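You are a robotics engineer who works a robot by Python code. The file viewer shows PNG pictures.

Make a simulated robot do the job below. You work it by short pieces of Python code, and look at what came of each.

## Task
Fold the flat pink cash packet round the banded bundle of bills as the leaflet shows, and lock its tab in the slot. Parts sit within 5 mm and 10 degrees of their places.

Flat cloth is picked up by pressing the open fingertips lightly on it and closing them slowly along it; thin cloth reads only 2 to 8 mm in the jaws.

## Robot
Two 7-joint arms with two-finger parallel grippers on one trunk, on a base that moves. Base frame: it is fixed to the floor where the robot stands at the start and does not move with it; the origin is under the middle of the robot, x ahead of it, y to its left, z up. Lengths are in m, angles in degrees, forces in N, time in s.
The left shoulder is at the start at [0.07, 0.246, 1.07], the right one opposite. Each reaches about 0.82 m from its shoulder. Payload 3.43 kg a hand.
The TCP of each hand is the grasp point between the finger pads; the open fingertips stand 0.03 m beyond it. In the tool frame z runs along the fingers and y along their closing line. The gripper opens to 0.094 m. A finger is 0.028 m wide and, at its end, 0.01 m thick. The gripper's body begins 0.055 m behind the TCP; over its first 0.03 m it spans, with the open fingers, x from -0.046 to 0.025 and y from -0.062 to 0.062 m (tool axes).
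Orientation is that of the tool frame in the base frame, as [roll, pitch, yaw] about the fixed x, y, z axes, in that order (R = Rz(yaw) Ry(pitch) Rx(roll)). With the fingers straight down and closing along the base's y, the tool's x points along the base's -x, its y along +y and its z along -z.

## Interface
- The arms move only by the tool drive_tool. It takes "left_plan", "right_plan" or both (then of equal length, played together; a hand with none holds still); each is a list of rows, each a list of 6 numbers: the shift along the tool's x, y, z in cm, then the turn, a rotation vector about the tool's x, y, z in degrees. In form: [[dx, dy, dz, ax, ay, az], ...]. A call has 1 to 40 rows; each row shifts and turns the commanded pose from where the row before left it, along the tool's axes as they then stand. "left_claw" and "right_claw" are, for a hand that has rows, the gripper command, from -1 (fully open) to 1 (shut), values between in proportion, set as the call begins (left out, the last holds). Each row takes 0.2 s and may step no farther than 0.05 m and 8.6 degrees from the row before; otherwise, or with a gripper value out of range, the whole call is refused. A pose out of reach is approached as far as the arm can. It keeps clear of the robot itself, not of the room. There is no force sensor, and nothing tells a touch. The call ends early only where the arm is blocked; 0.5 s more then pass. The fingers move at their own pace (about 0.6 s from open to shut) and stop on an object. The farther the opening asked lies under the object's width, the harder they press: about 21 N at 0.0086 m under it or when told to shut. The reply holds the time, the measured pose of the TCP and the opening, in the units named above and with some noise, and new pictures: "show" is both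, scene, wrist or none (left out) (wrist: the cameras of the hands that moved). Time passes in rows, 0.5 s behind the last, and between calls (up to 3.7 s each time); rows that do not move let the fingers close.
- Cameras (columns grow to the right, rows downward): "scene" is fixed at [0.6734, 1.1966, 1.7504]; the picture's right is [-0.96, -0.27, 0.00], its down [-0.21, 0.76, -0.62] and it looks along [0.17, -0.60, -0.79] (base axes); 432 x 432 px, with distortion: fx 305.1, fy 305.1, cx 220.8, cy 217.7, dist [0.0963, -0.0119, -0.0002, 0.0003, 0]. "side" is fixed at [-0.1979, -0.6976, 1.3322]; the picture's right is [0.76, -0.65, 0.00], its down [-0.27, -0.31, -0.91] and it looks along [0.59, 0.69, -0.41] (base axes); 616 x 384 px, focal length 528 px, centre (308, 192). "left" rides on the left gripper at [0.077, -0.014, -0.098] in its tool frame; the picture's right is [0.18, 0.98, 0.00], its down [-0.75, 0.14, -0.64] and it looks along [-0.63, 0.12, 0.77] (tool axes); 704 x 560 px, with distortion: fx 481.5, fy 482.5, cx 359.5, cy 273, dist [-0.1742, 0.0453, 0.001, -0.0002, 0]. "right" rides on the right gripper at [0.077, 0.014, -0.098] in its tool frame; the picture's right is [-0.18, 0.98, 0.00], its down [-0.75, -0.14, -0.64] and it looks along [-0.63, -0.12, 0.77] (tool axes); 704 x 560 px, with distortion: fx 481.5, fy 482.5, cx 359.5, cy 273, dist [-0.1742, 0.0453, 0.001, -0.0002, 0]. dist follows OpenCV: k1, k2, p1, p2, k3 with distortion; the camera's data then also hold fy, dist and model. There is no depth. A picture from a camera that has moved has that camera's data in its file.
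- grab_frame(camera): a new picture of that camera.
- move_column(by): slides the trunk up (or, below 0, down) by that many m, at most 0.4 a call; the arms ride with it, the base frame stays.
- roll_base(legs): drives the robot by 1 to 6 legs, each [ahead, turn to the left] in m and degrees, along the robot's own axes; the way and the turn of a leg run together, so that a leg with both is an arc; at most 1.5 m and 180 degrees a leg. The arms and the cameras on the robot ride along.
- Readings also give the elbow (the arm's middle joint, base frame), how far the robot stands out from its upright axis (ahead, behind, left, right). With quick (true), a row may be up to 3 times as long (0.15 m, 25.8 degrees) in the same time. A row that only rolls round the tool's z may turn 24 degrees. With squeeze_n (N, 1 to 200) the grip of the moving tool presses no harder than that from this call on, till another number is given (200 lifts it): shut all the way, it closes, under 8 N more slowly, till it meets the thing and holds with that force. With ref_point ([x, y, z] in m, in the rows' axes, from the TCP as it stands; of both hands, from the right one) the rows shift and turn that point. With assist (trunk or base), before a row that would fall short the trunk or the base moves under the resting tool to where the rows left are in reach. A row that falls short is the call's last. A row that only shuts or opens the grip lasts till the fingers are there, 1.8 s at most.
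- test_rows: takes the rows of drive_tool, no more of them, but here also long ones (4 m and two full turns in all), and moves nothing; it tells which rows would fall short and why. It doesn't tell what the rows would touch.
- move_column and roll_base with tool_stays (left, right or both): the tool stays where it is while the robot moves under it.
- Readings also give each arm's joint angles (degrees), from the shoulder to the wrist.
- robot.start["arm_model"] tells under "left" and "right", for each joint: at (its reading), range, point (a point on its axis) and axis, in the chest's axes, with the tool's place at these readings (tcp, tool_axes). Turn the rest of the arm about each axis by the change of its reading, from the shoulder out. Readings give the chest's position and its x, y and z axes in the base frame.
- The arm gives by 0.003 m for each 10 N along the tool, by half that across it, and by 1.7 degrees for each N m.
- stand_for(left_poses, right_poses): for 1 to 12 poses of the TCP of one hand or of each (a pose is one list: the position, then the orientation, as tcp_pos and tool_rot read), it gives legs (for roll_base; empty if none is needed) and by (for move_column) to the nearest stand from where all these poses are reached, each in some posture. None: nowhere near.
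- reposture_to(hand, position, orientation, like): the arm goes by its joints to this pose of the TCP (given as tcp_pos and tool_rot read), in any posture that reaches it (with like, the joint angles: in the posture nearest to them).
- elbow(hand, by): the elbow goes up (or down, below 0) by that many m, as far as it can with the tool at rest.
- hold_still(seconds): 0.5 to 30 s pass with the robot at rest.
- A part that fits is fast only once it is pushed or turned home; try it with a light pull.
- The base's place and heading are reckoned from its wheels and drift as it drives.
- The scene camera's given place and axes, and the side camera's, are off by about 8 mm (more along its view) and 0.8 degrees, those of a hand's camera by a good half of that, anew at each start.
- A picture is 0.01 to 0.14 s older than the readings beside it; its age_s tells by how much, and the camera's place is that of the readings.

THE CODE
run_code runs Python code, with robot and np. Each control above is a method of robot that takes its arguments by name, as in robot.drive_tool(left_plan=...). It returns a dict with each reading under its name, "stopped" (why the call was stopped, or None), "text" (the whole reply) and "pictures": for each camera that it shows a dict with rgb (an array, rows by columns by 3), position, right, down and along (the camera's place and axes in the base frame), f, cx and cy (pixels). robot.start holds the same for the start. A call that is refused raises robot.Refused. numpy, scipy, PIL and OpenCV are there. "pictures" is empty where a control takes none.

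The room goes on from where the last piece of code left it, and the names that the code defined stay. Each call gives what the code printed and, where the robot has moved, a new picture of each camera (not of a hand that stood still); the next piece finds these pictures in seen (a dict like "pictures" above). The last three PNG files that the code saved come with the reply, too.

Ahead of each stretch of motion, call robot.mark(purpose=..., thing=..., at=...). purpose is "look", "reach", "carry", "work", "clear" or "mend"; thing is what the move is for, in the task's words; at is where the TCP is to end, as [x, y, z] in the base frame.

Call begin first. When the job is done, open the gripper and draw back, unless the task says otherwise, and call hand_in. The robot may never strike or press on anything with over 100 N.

Request:
begin()

```text
The code runs in /workdir/runs/start0.
time: 0.0
left_tcp_pos: [0.4205, 0.5629, 0.9885]
left_tool_rot: [-180.0, 0.0, -179.9]
left_width: 0.0939
left_joint angles: [144.8, 5.7, -52.1, 89.8, 48.2, -77.2, -38.0]
left_elbow: [0.2527, 0.2987, 1.2938]
right_tcp_pos: [0.334, -0.1325, 0.9872]
right_tool_rot: [-180.0, 0.0, -179.9]
right_width: 0.0939
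right_joint angles: [169.6, 27.6, 35.8, 132.9, -14.1, -70.1, 72.9]
right_elbow: [0.1405, -0.3651, 1.3252]
trunk travel left (down, up): [-0.65, 0.19]
robot x, y, heading: [0.0001, -0.0011, 0.2]
stands out: [0.479, 0.272, 0.626, 0.44]
chest position: [-0.0007, 0.0007, 1.0704]
chest axes: [[1.0, 0.0, -0.0001], [0.0, 1.0, -0.0001], [0.0001, 0.0001, 1.0]]
at 0 s; pictures: scene, right, left, side
```

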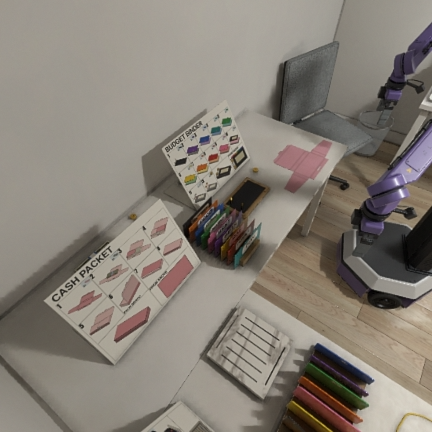

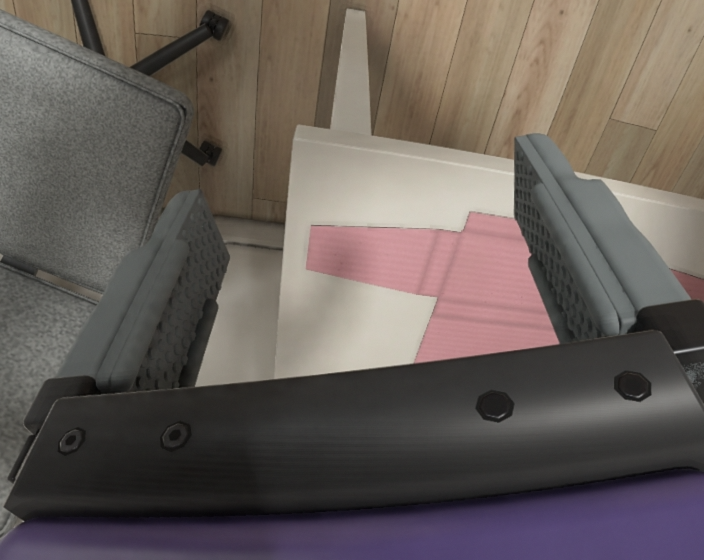

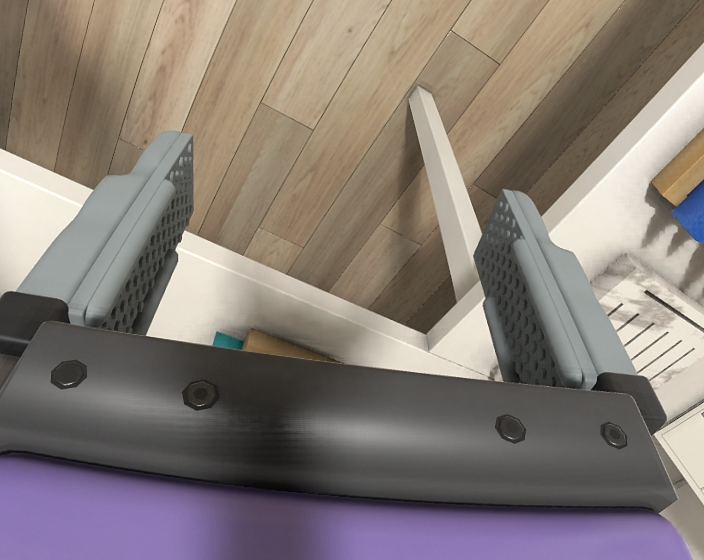

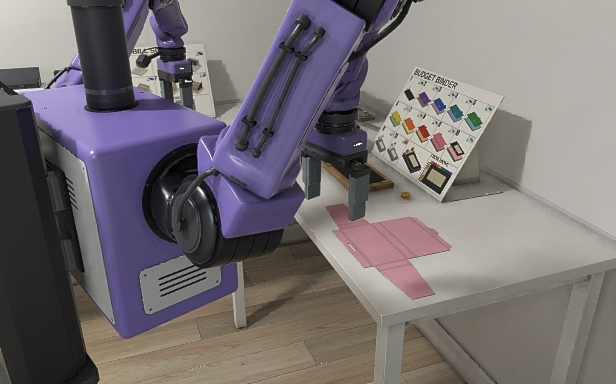

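```python
from PIL import Image
import cv2, os
print(os.getcwd())
print(robot.start.keys())
P=robot.start['pictures']
for k,v in P.items():
    print(k,{a:(b if a!='rgb' else b.shape) for a,b in v.items()})
    Image.fromarray(v['rgb']).save(f's0_{k}.png')
def crop(rgb,box,s,name):
    im=Image.fromarray(rgb).crop(box)
    im=im.resize((int(im.width*s),int(im.height*s)),Image.LANCZOS); im.save(name)
crop(P['scene']['rgb'],(35,190,215,370),6,'a.png')
crop(P['scene']['rgb'],(150,90,360,280),5,'b.png')
crop(P['side']['rgb'],(290,130,520,330),5,'c.png')
print(robot.start['arm_model'])
print(robot.start['text'])
```

```text
/workdir/runs/start0
dict_keys(['stopped', 'text', 'time', 'left_tcp_pos', 'left_tool_rot', 'left_width', 'left_joint angles', 'left_elbow', 'right_tcp_pos', 'right_tool_rot', 'right_width', 'right_joint angles', 'right_elbow', 'trunk travel left (down, up)', 'robot x, y, heading', 'stands out', 'chest position', 'chest axes', 'pictures', 'arm_model'])
scene {'position': array([0.6734, 1.1966, 1.7504]), 'right': array([-0.9638, -0.2667,  0.    ]), 'down': array([-0.2093,  0.7566, -0.6195]), 'along': array([ 0.1652, -0.5971, -0.785 ]), 'f': 305.1, 'cx': 220.8, 'cy': 217.7, 'fy': 305.1, 'dist': array([ 0.0963, -0.0119, -0.0002,  0.0003,  0.    ]), 'model': 'radial', 'age_s': 0.069, 'rgb': (432, 432, 3)}
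right {'position': array([ 0.2571, -0.1162,  1.0867]), 'right': array([ 1.834e-01,  9.830e-01, -5.000e-04]), 'down': array([ 0.7543, -0.1404,  0.6414]), 'along': array([ 0.6304, -0.1181, -0.7672]), 'f': 481.5, 'cx': 359.5, 'cy': 273.0, 'fy': 482.5, 'dist': array([-0.1742,  0.0453,  0.001 , -0.0002,  0.    ]), 'model': 'radial', 'age_s': 0.05, 'rgb': (560, 704, 3)}
left {'position': array([0.3423, 0.5522, 1.0848]), 'right': array([-1.829e-01,  9.831e-01, -5.000e-04]), 'down': array([0.7539, 0.1406, 0.6417]), 'along': array([ 0.631 ,  0.117 , -0.7669]), 'f': 481.5, 'cx': 359.5, 'cy': 273.0, 'fy': 482.5, 'dist': array([-0.1742,  0.0453,  0.001 , -0.0002,  0.    ]), 'model': 'radial', 'age_s': 0.047, 'rgb': (560, 704, 3)}
side {'position': array([-0.1979, -0.6976,  1.3322]), 'right': array([ 0.7581, -0.6522,  0.    ]), 'down': array([-0.2672, -0.3106, -0.9122]), 'along': array([ 0.5949,  0.6915, -0.4097]), 'f': 527.5, 'cx': 308.0, 'cy': 192.0, 'age_s': 0.123, 'rgb': (384, 616, 3)}
{'left': {'at': [144.8, 5.75, -52.12, 89.82, 48.22, -77.21, -38.03], 'range': [[-66.0, 170.0], [-23.0, 147.0], [-147.0, 147.0], [2.0, 144.0], [-164.0, 164.0], [-164.0, 164.0], [-172.0, 172.0]], 'point': [[0.0699, 0.177, 0.0001], [0.0699, 0.2462, 0.0001], [0.1197, 0.2549, 0.0707], [0.2495, 0.2984, 0.2231], [0.3154, 0.3854, 0.2028], [0.4196, 0.5641, 0.1082], [0.4196, 0.5641, 0.0532]], 'axis': [[0.0, -1.0, -0.0001], [-0.8172, -0.0001, 0.5764], [-0.5735, -0.1001, -0.8131], [-0.6804, 0.6109, 0.4047], [-0.458, -0.7857, 0.4159], [0.5329, -0.6824, 0.5004], [-0.0006, -0.0001, 1.0]], 'slides': [False, False, False, False, False, False, False], 'tcp': [0.4197, 0.5641, -0.0818], 'tool_axes': [[-1.0, 0.0004, -0.0006], [0.0004, 1.0, 0.0001], [0.0006, 0.0001, -1.0]]}, 'right': {'at': [169.6, 27.58, 35.78, 132.88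, -14.1, -70.06, 72.9], 'range': [[-66.0, 170.0], [-23.0, 147.0], [-147.0, 147.0], [2.0, 144.0], [-164.0, 164.0], [-164.0, 164.0], [-172.0, 172.0]], 'point': [[0.0699, -0.1772, 0.0001], [0.0699, -0.2464, 0.0001], [0.0838, -0.2866, 0.0758], [0.1413, -0.3651, 0.256], [0.2166, -0.2903, 0.2233], [0.333, -0.1323, 0.1083], [0.333, -0.1323, 0.0533]], 'axis': [[0.0, -1.0, -0.0001], [0.9836, 0.0, -0.1804], [0.1599, -0.463, 0.8718], [-0.5073, 0.7191, 0.475], [0.5117, 0.6948, -0.5054], [0.8283, -0.2536, -0.4997], [0.0006, 0.0002, -1.0]], 'slides': [False, False, False, False, False, False, False], 'tcp': [0.3331, -0.1323, -0.0817], 'tool_axes': [[-1.0, -0.0012, -0.0006], [-0.0012, 1.0, 0.0002], [0.0006, 0.0002, -1.0]]}}
time: 0.0
left_tcp_pos: [0.4205, 0.5629, 0.9885]
left_tool_rot: [-180.0, 0.0, -179.9]
left_width: 0.0939
left_joint angles: [144.8, 5.7, -52.1, 89.8, 48.2, -77.2, -38.0]
left_elbow: [0.2527, 0.2987, 1.2938]
right_tcp_pos: [0.334, -0.1325, 0.9872]
right_tool_rot: [-180.0, 0.0, -179.9]
right_width: 0.0939
right_joint angles: [169.6, 27.6, 35.8, 132.9, -14.1, -70.1, 72.9]
right_elbow: [0.1405, -0.3651, 1.3252]
trunk travel left (down, up): [-0.65, 0.19]
robot x, y, heading: [0.0001, -0.0011, 0.2]
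stands out: [0.479, 0.272, 0.626, 0.44]
chest position: [-0.0007, 0.0007, 1.0704]
chest axes: [[1.0, 0.0, -0.0001], [0.0, 1.0, -0.0001], [0.0001, 0.0001, 1.0]]
at 0 s; pictures: a.png, b.png, c.png
```

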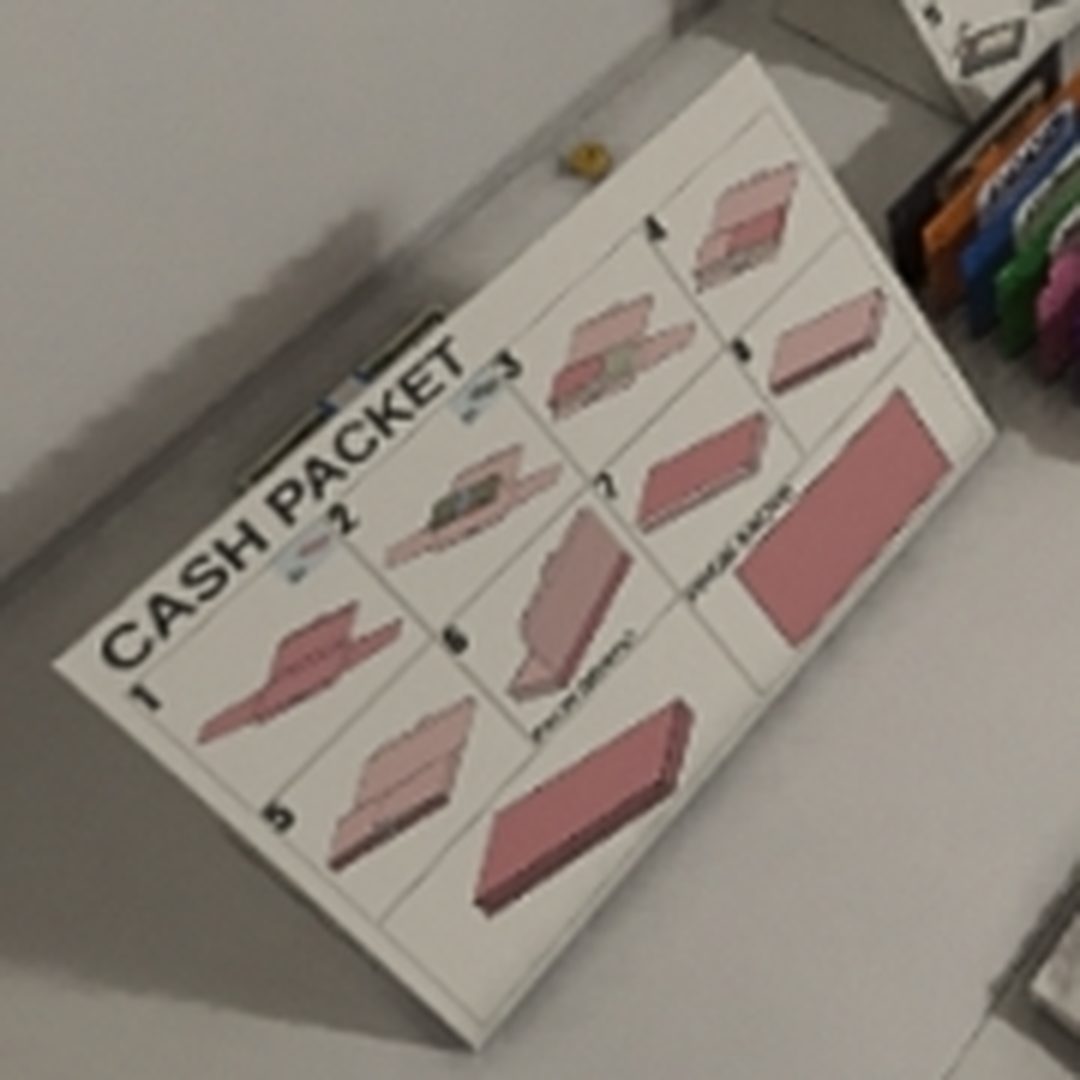

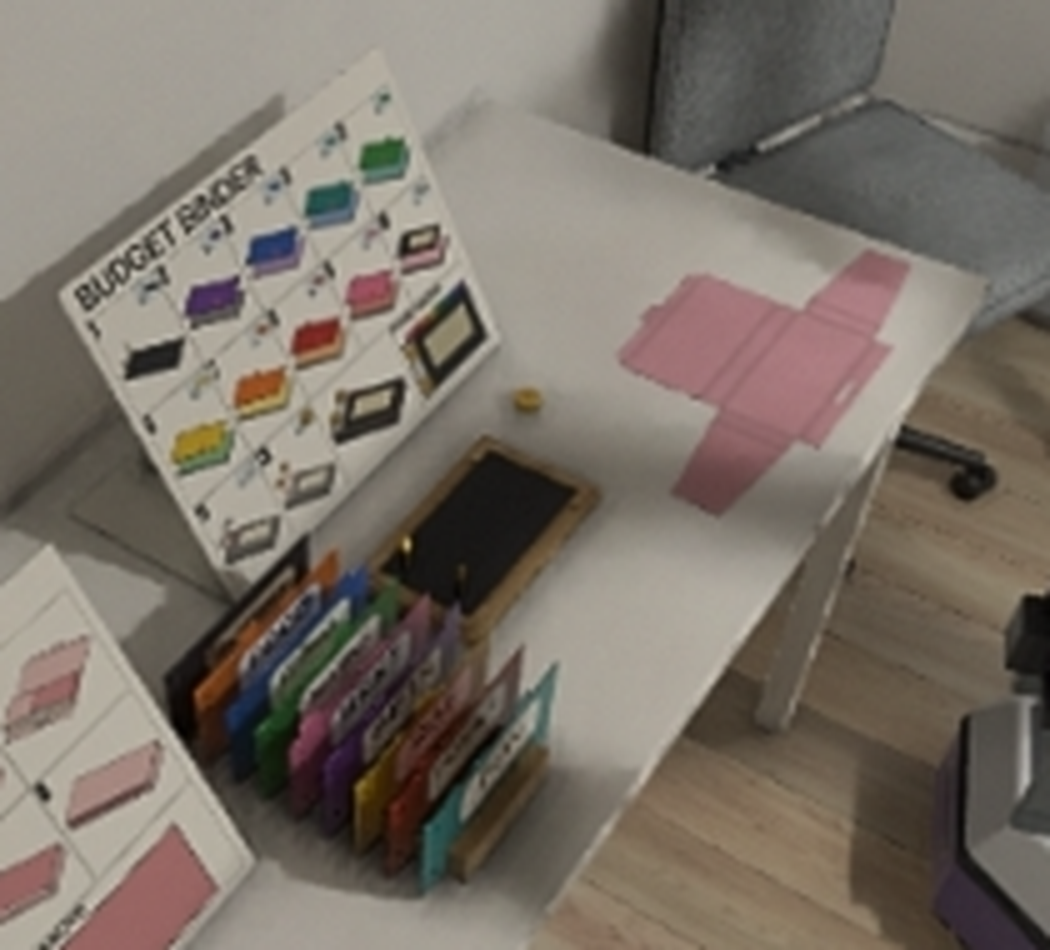

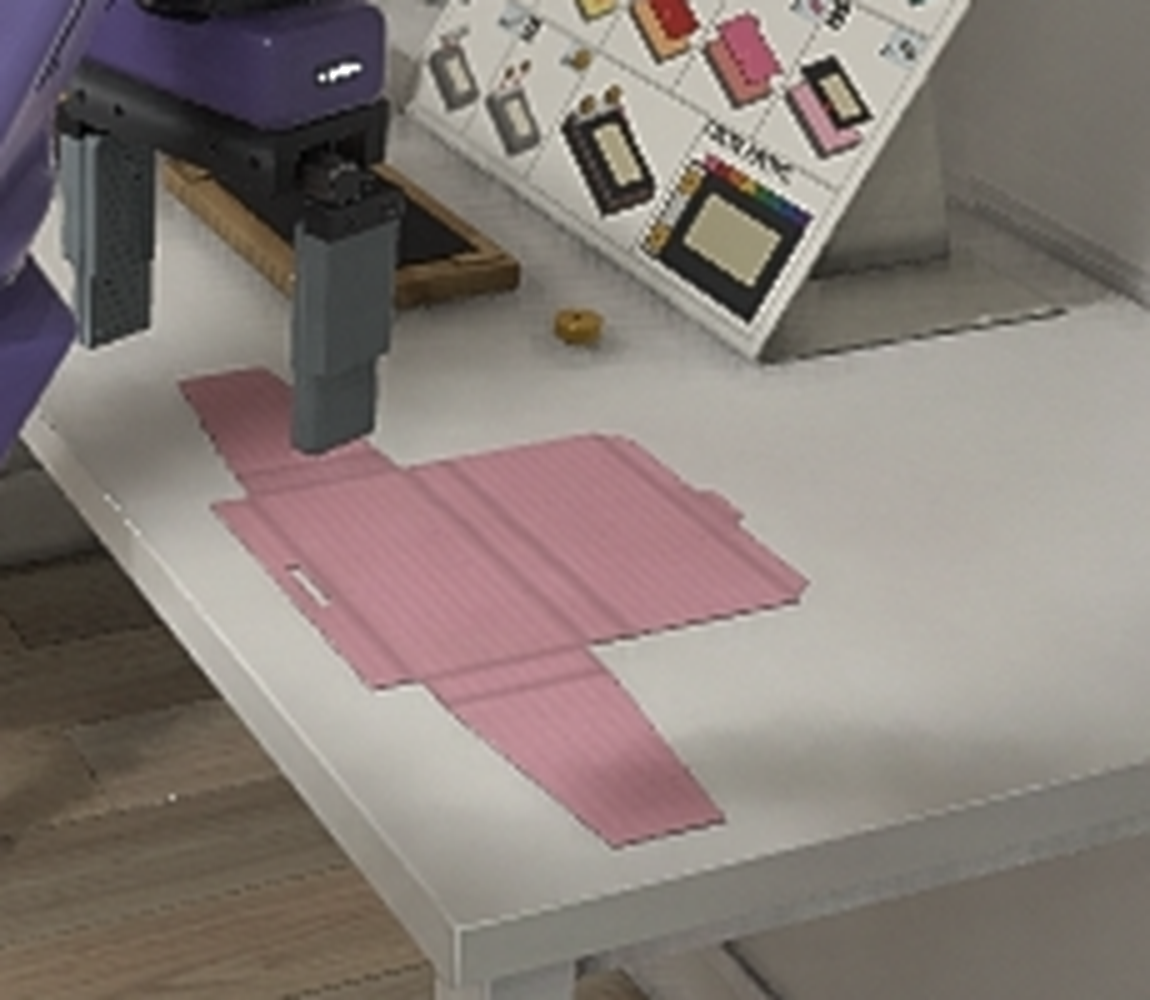

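```python
def avg(cam,n=8):
    acc=None
    for i in range(n):
        r=robot.grab_frame(camera=cam)
        p=r['pictures'][cam]
        acc=p['rgb'].astype(float) if acc is None else acc+p['rgb']
    p=dict(p); p['rgb']=(acc/n).round().astype(np.uint8); return p
def KD(p):
    K=np.array([[p['f'],0,p['cx']],[0,p.get('fy',p['f']),p['cy']],[0,0,1.]])
    D=np.array(p.get('dist',np.zeros(5)),float)
    return K,D
def Rc(p):
    R=np.array([p['right'],p['down'],p['along']],float).T
    U,S,Vt=np.linalg.svd(R); return U@Vt
def ray(p,uv):
    K,D=KD(p)
    n=cv2.undistortPointsIter(np.array(uv,float).reshape(-1,1,2),K,D,None,None,(cv2.TERM_CRITERIA_COUNT|cv2.TERM_CRITERIA_EPS,50,1e-9)).reshape(-1,2)
    d=np.c_[n,np.ones(len(n))]@Rc(p).T
    return d/np.linalg.norm(d,axis=1)[:,None]
def onz(p,uv,z):
    d=ray(p,uv); o=np.array(p['position'],float)
    return o+d*((z-o[2])/d[:,2])[:,None]
def proj(p,X):
    K,D=KD(p)
    Xc=(np.array(X,float).reshape(-1,3)-p['position'])@Rc(p)
    uv,_=cv2.projectPoints(Xc,np.zeros(3),np.zeros(3),K,D)
    return uv.reshape(-1,2)
def tri(obs):
    A=np.zeros((3,3));b=np.zeros(3);L=[]
    for p,uv in obs:
        d=ray(p,[uv])[0];o=np.array(p['position'],float)
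        M=np.eye(3)-np.outer(d,d);A+=M;b+=M@o;L.append((M,o))
    X=np.linalg.solve(A,b)
    return X,[float(np.linalg.norm(M@(X-o))) for M,o in L]
np.set_printoptions(precision=4,suppress=True,linewidth=150)
sc0=avg('scene',12); sd0=avg('side',8)
crop(sc0['rgb'],(0,0,432,432),2.6,'a.png')
crop(sd0['rgb'],(0,0,616,384),2.2,'b.png')
crop(sc0['rgb'],(55,215,145,295),12,'c.png')
```

```text
at 0 s; pictures: a.png, b.png, c.png
```

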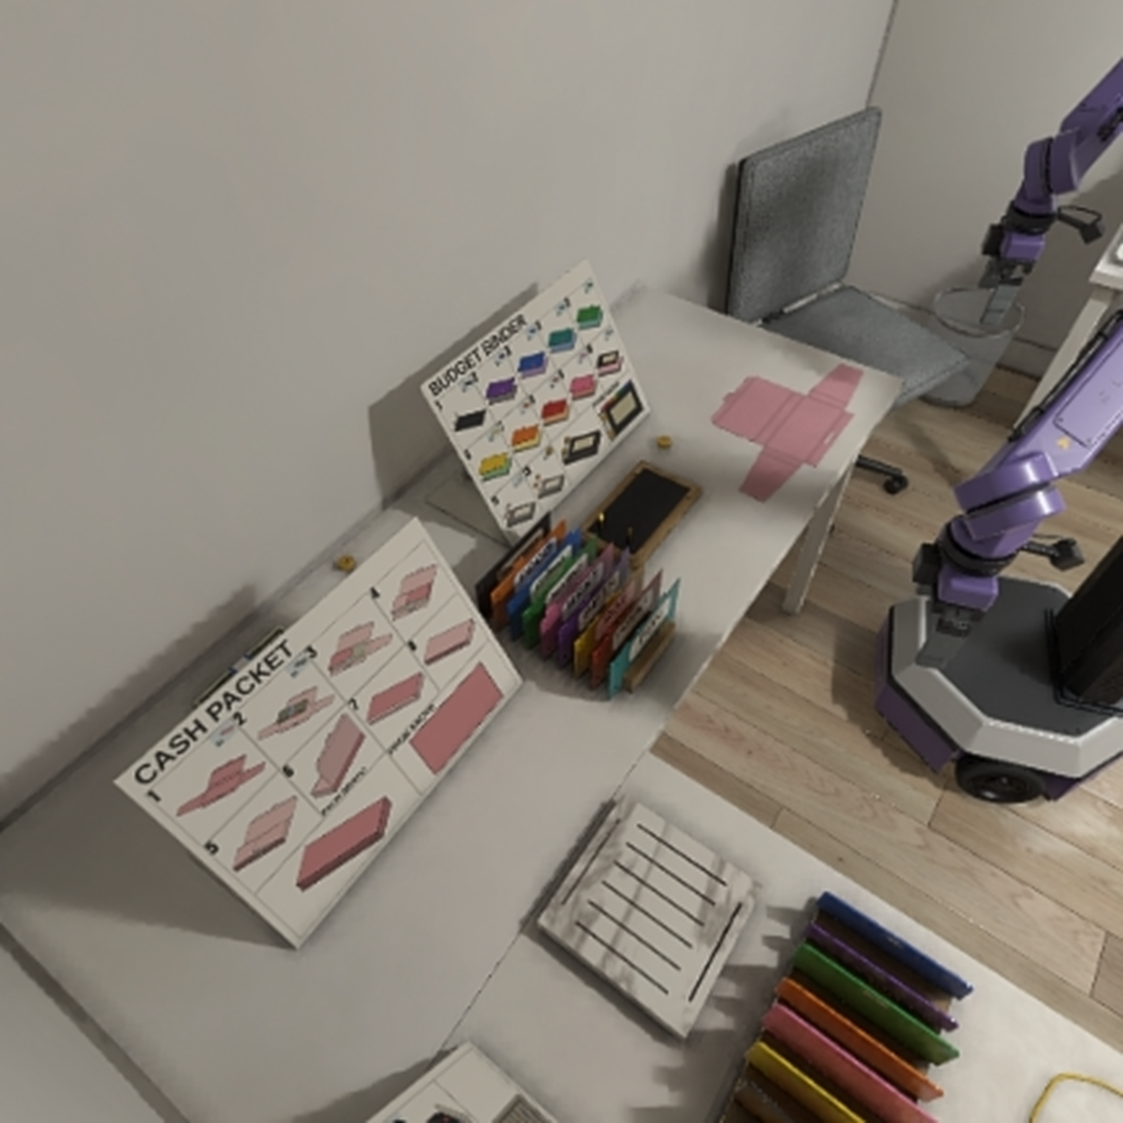

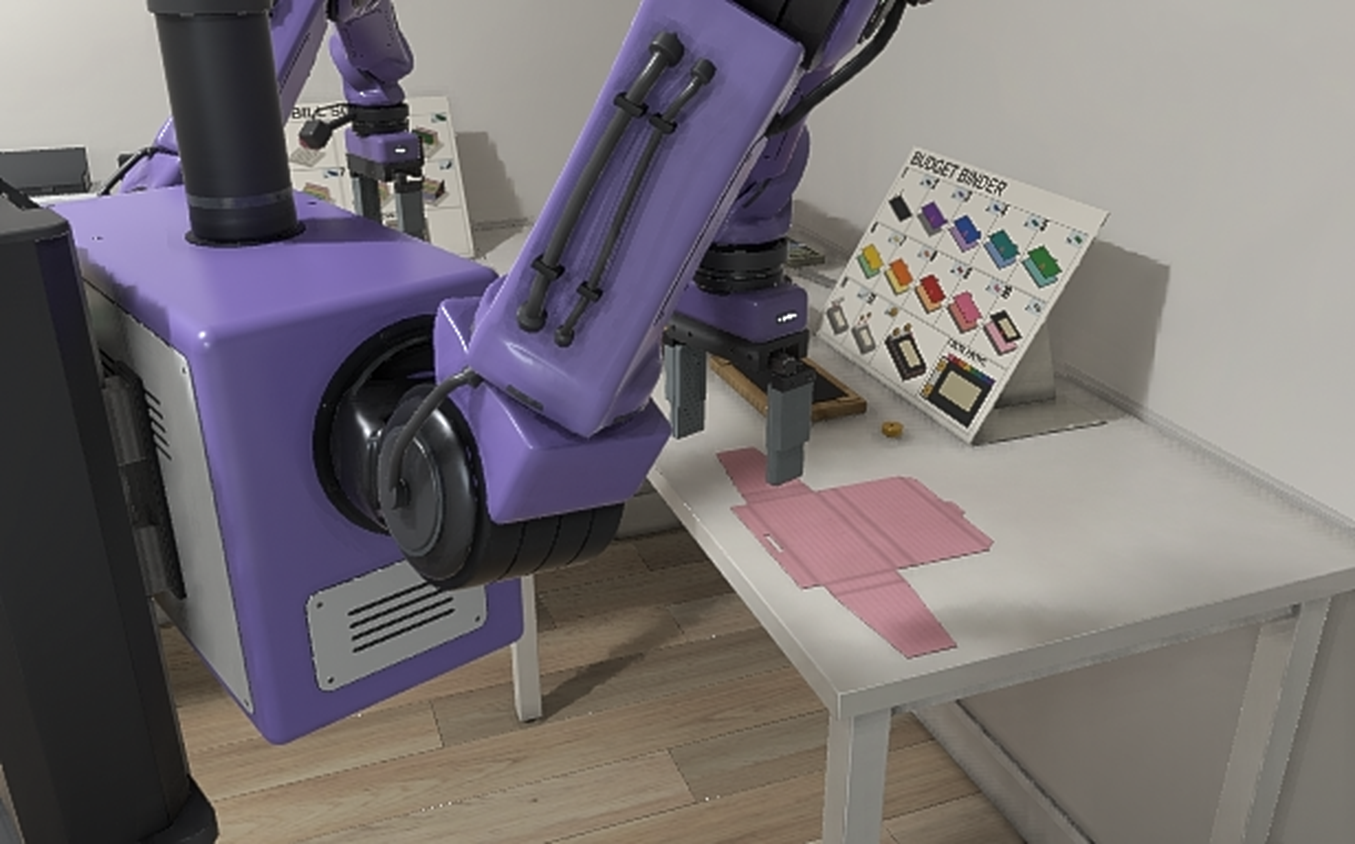

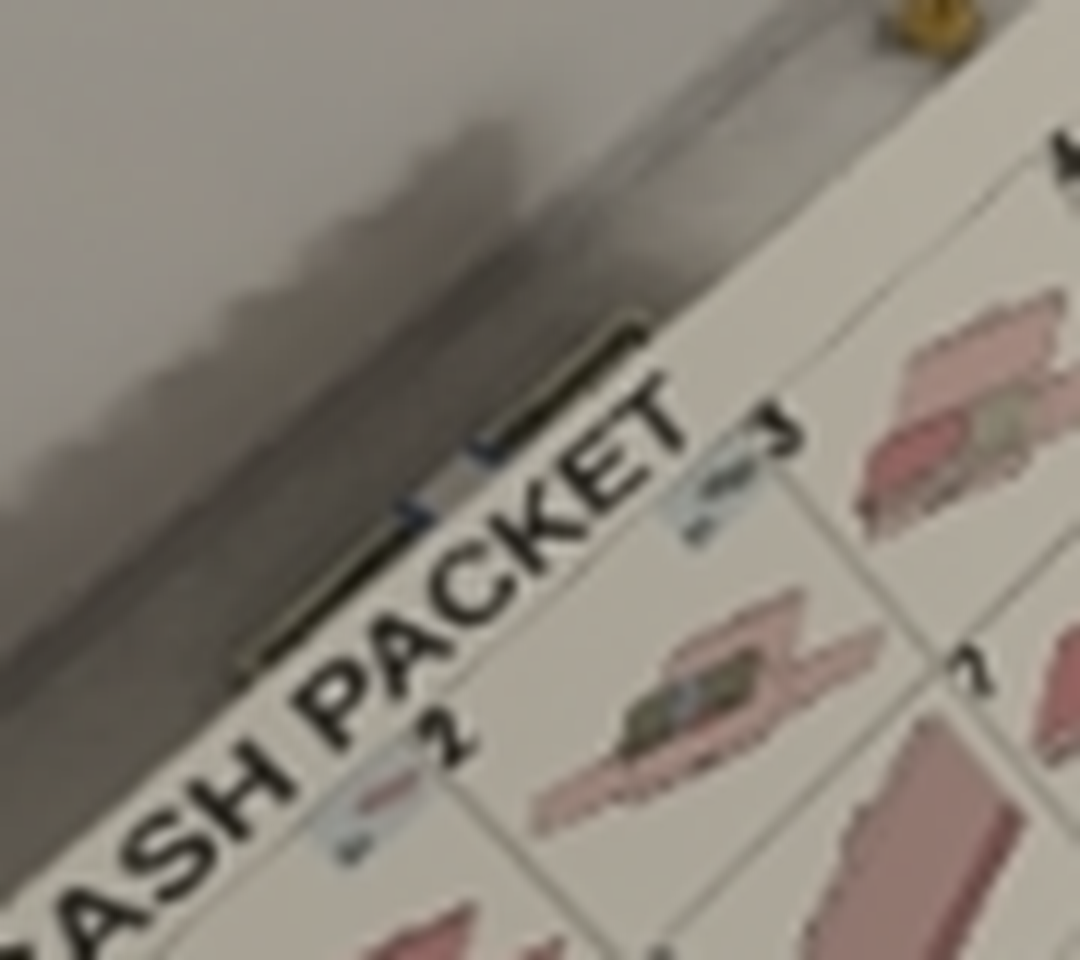

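```python
def s_b(x,y): return (150+x/5-0.5,90+y/5-0.5)
def d_c(x,y): return (290+x/5-0.5,130+y/5-0.5)
pairs={'Lflap near':((719,516),(178,383)),'Lflap far':((672,492),(268,369)),'Rflap near':((912,262),(617,849)),'Rflap far':((868,249),(726,820)),
 'front L':((818,450),(211,505)),'front R':((893,348),(372,690)),'table corner':((988,283),(458,928)),'nut':((528,400),(578,325)),'binder leaflet br':((500,343),(758,358))}
for k,(a,b) in pairs.items():
    print(k,*tri([(sc0,s_b(*a)),(sd0,d_c(*b))]))
r0=P['right']
print(tri([(sc0,s_b(912,262)),(sd0,d_c(617,849)),(r0,(310,226))]))
print(tri([(sc0,s_b(868,249)),(sd0,d_c(726,820)),(r0,(306,269))]))
print(tri([(sc0,s_b(893,348)),(sd0,d_c(372,690)),(r0,(469,211))]))
print(tri([(sc0,s_b(988,283)),(sd0,d_c(458,928)),(r0,(293,138))]))
crop(sd0['rgb'],(330,80,410,150),12,'c.png')
```

```text
Lflap near [0.6189 0.1987 0.7435] [0.010041973487112176, 0.010041973487112084]
Lflap far [0.6637 0.1795 0.7438] [0.010579026422103023, 0.010579026422102839]
Rflap near [ 0.4746 -0.2046  0.7442] [0.00789464963548472, 0.007894649635484766]
Rflap far [ 0.5196 -0.2191  0.7431] [0.009429251959159177, 0.00942925195915941]
front L [0.5423 0.0921 0.7436] [0.01001944328392777, 0.010019443283927915]
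front R [ 0.4849 -0.0677  0.7434] [0.008880139007161104, 0.008880139007160934]
table corner [ 0.3994 -0.1938  0.7399] [0.007688150081081867, 0.007688150081081825]
nut [0.8131 0.0994 0.7505] [0.011249645460230134, 0.011249645460230074]
binder leaflet br [0.8579 0.0181 0.7451] [0.012723401653782648, 0.01272340165378289]
(array([ 0.4763, -0.2024,  0.7447]), [0.008546049104195102, 0.007665552673571939, 0.0026082389913860303])
(array([ 0.5214, -0.2173,  0.7441]), [0.010490506691023983, 0.00868523712383884, 0.003003881331881161])
(array([ 0.4861, -0.0663,  0.7442]), [0.009525782387398984, 0.00841652976208528, 0.0020319497828455127])
(array([ 0.3993, -0.1944,  0.74  ]), [0.007900090056325151, 0.007499183223995876, 0.0006780756612617708])
at 0 s; pictures: c.png
```

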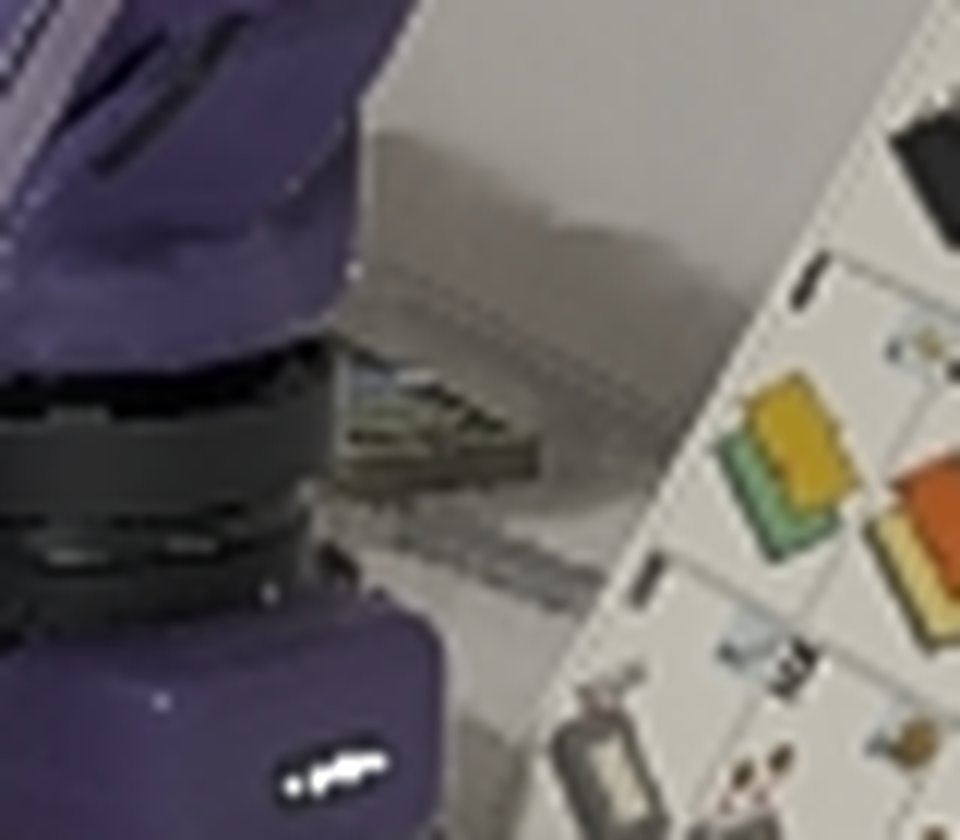

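```python
from PIL import ImageDraw
def ortho(p,z,x0,x1,y0,y1,res,grid=None,name=None,O=None,ang=0):
    # image up = +u (x), image left = +v (y)
    us=np.arange(x1,x0,-res); vs=np.arange(y1,y0,-res)
    U,V=np.meshgrid(us,vs,indexing='ij')
    c,s=np.cos(np.radians(ang)),np.sin(np.radians(ang)); O=np.zeros(2) if O is None else O
    X=np.stack([O[0]+c*U-s*V,O[1]+s*U+c*V,np.full_like(U,z)],-1).reshape(-1,3)
    K,D=KD(p); Xc=(X-p['position'])@Rc(p)
    n=Xc[:,:2]/Xc[:,2:]; r2=(n**2).sum(1)
    f=1+D[0]*r2+D[1]*r2**2+D[4]*r2**3
    xd=n[:,0]*f+2*D[2]*n[:,0]*n[:,1]+D[3]*(r2+2*n[:,0]**2); yd=n[:,1]*f+D[2]*(r2+2*n[:,1]**2)+2*D[3]*n[:,0]*n[:,1]
    mx=(K[0,0]*xd+K[0,2]); my=(K[1,1]*yd+K[1,2]); bad=(Xc[:,2]<=0)|(r2>2.0); mx[bad]=-10
    im=cv2.remap(p['rgb'],mx.reshape(U.shape).astype(np.float32),my.reshape(U.shape).astype(np.float32),cv2.INTER_CUBIC)
    I=Image.fromarray(im)
    if grid:
        d=ImageDraw.Draw(I,'RGBA')
        for x in np.arange(np.ceil(x0/grid)*grid,x1,grid):
            r=(x1-x)/res; d.line([(0,r),(I.width,r)],fill=(0,255,255,70)); d.text((2,r),f'{x:.3f}',fill=(0,0,255,255))
        for y in np.arange(np.ceil(y0/grid)*grid,y1,grid):
            cc=(y1-y)/res; d.line([(cc,0),(cc,I.height)],fill=(0,255,255,70)); d.text((cc+2,2),f'{y:.3f}',fill=(0,0,255,255))
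    if name: I.save(name)
    return I
ortho(sc0,0.743,-0.2,1.5,-0.7,1.5,0.0017,0.1,'a.png')
# leaflet corners
def s_a(x,y): return (35+x/6-0.5,190+y/6-0.5)
LTL,LTR,LBR,LBL=s_a(52,661),s_a(748,52),s_a(997,432),s_a(478,1048)
bl,br=onz(sc0,[LBL,LBR],0.746)
print(bl,br,np.linalg.norm(bl-br))
e=(br-bl)/np.linalg.norm(br-bl)
tops=[]
for uv,b in((LTL,bl),(LTR,br)):
    d=ray(sc0,[uv])[0];o=sc0['position']; t=((b-o)@e)/(d@e); tops.append(o+t*d)
print(tops)
for z in (0.9,0.95,0.97,1.0): 
    T=onz(sc0,[LTL,LTR],z); print(z,T,np.linalg.norm(T[0]-T[1]))
# bundle far edge
def s_c(x,y): return (55+x/12-0.5,215+y/12-0.5)
print(onz(sc0,[s_c(232,655),s_c(640,310)],0.76))
print(tri([(sc0,s_c(640,310)),(sd0,(330+540/12-.5,80+438/12-.5))]))
```

```text
[1.0426 1.0525 0.746 ] [0.9018 0.655  0.746 ] 0.4217340589563042
[array([1.127 , 1.0226, 1.0936]), array([1.0466, 0.6037, 1.0033])]
0.9 [[1.2607 0.9714 0.9   ]
 [1.0983 0.5217 0.9   ]] 0.4780996636449098
0.95 [[1.2262 0.9846 0.95  ]
 [1.0733 0.5614 0.95  ]] 0.4499893823863896
0.97 [[1.2123 0.9899 0.97  ]
 [1.0633 0.5773 0.97  ]] 0.43874526988298157
1.0 [[1.1916 0.9978 1.    ]
 [1.0483 0.6011 1.    ]] 0.4218791011278696
[[1.3262 0.8093 0.76  ]
 [1.2724 0.6669 0.76  ]]
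(array([1.291 , 0.652 , 0.7521]), [0.0135278124876273, 0.01352781248762707])
at 0 s; pictures: a.png
```

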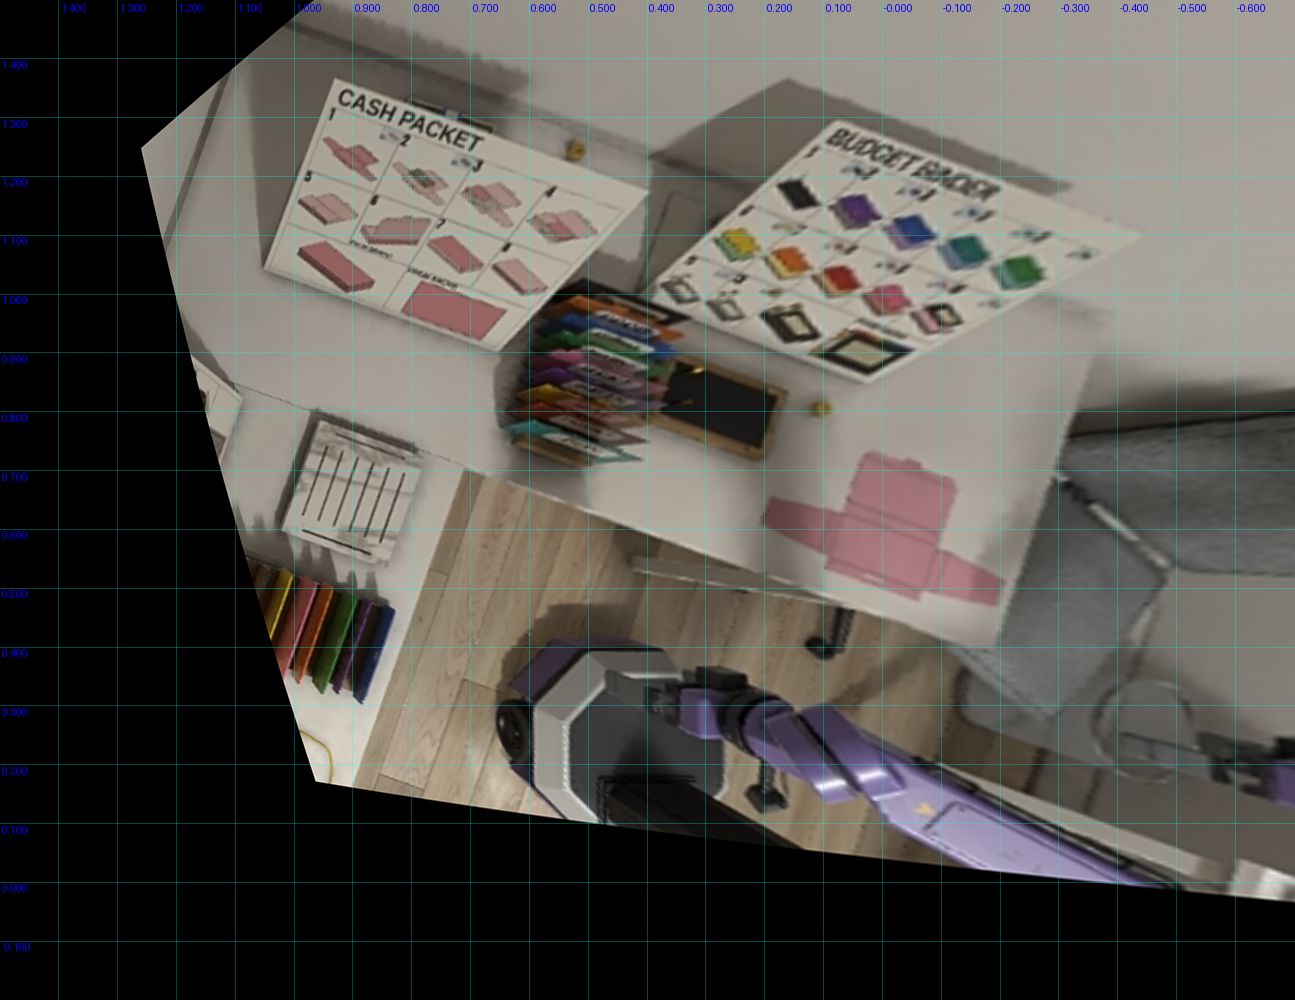

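```python
ZT=0.743
rt0=avg('right',4); lf0=avg('left',4)
print(onz(rt0,[(296,126),(515,160),(700,198),(293,140),(275,375)],ZT))
print(onz(lf0,[(0,148),(190,231),(427,335),(560,210),(700,45)],ZT))
print('leg',onz(lf0,[(421,92)],0.0), onz(rt0,[(356,12)],0))
TH=-19.3
ortho(sd0,ZT,0.40,0.80,-0.10,0.45,0.0005,0.05,'a.png',ang=TH)
ortho(rt0,ZT,0.40,0.80,-0.10,0.45,0.0005,0.05,'b.png',ang=TH)
H=cv2.getPerspectiveTransform(np.float32([[0,0],[1400,0],[1400,990],[0,990]]),np.float32([LTL,LTR,LBR,LBL]))
Image.fromarray(cv2.warpPerspective(sc0['rgb'],H,(1400,990),flags=cv2.INTER_LANCZOS4|cv2.WARP_INVERSE_MAP)).save('c.png')
def ony(p,uv,y):
    d=ray(p,uv); o=np.array(p['position'],float); return o+d*((y-o[1])/d[:,1])[:,None]
for y in(-0.12,-0.15,-0.177): print(y,ony(sd0,[(236,290),(127,338),(222,122),(93,148),(175,195)],y))
print('wheel',onz(sc0,[(383,307)],0.0)); 
for z in (0.1,0.2,0.3): print(z,onz(sc0,[(337,262),(342,232),(362,296),(412,305)],z))
```

```text
[[ 0.3891 -0.1897  0.743 ]
 [ 0.447  -0.0257  0.743 ]
 [ 0.5091  0.1472  0.743 ]
 [ 0.3997 -0.1949  0.743 ]
 [ 0.6714 -0.2924  0.743 ]]
[[0.5445 0.2841 0.743 ]
 [0.6035 0.4486 0.743 ]
 [0.6934 0.689  0.743 ]
 [0.5224 0.7611 0.743 ]
 [0.3652 0.8086 0.743 ]]
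leg [[0.6797 0.7574 0.    ]] [[ 0.4467 -0.1596  0.    ]]
-0.12 [[ 0.1551 -0.12    0.8694]
 [-0.0162 -0.12    0.871 ]
 [ 0.151  -0.12    1.1335]
 [-0.0168 -0.12    1.1362]
 [ 0.0741 -0.12    1.0516]]
-0.15 [[ 0.1368 -0.15    0.8934]
 [-0.0257 -0.15    0.895 ]
 [ 0.1328 -0.15    1.1438]
 [-0.0262 -0.15    1.1464]
 [ 0.06   -0.15    1.0662]]
-0.177 [[ 0.1203 -0.177   0.9151]
 [-0.0342 -0.177   0.9165]
 [ 0.1165 -0.177   1.1531]
 [-0.0347 -0.177   1.1556]
 [ 0.0473 -0.177   1.0793]]
wheel [[-0.0381  0.2496  0.    ]]
0.1 [[ 0.2461  0.0841  0.1   ]
 [ 0.2238 -0.1553  0.1   ]
 [ 0.1076  0.2697  0.1   ]
 [-0.1435  0.2474  0.1   ]]
0.2 [[ 0.272   0.1515  0.2   ]
 [ 0.251  -0.0734  0.2   ]
 [ 0.1419  0.3259  0.2   ]
 [-0.094   0.3049  0.2   ]]
0.3 [[ 0.2979  0.2189  0.3   ]
 [ 0.2782  0.0085  0.3   ]
 [ 0.1762  0.3821  0.3   ]
 [-0.0445  0.3624  0.3   ]]
at 0 s; pictures: a.png, b.png, c.png
```

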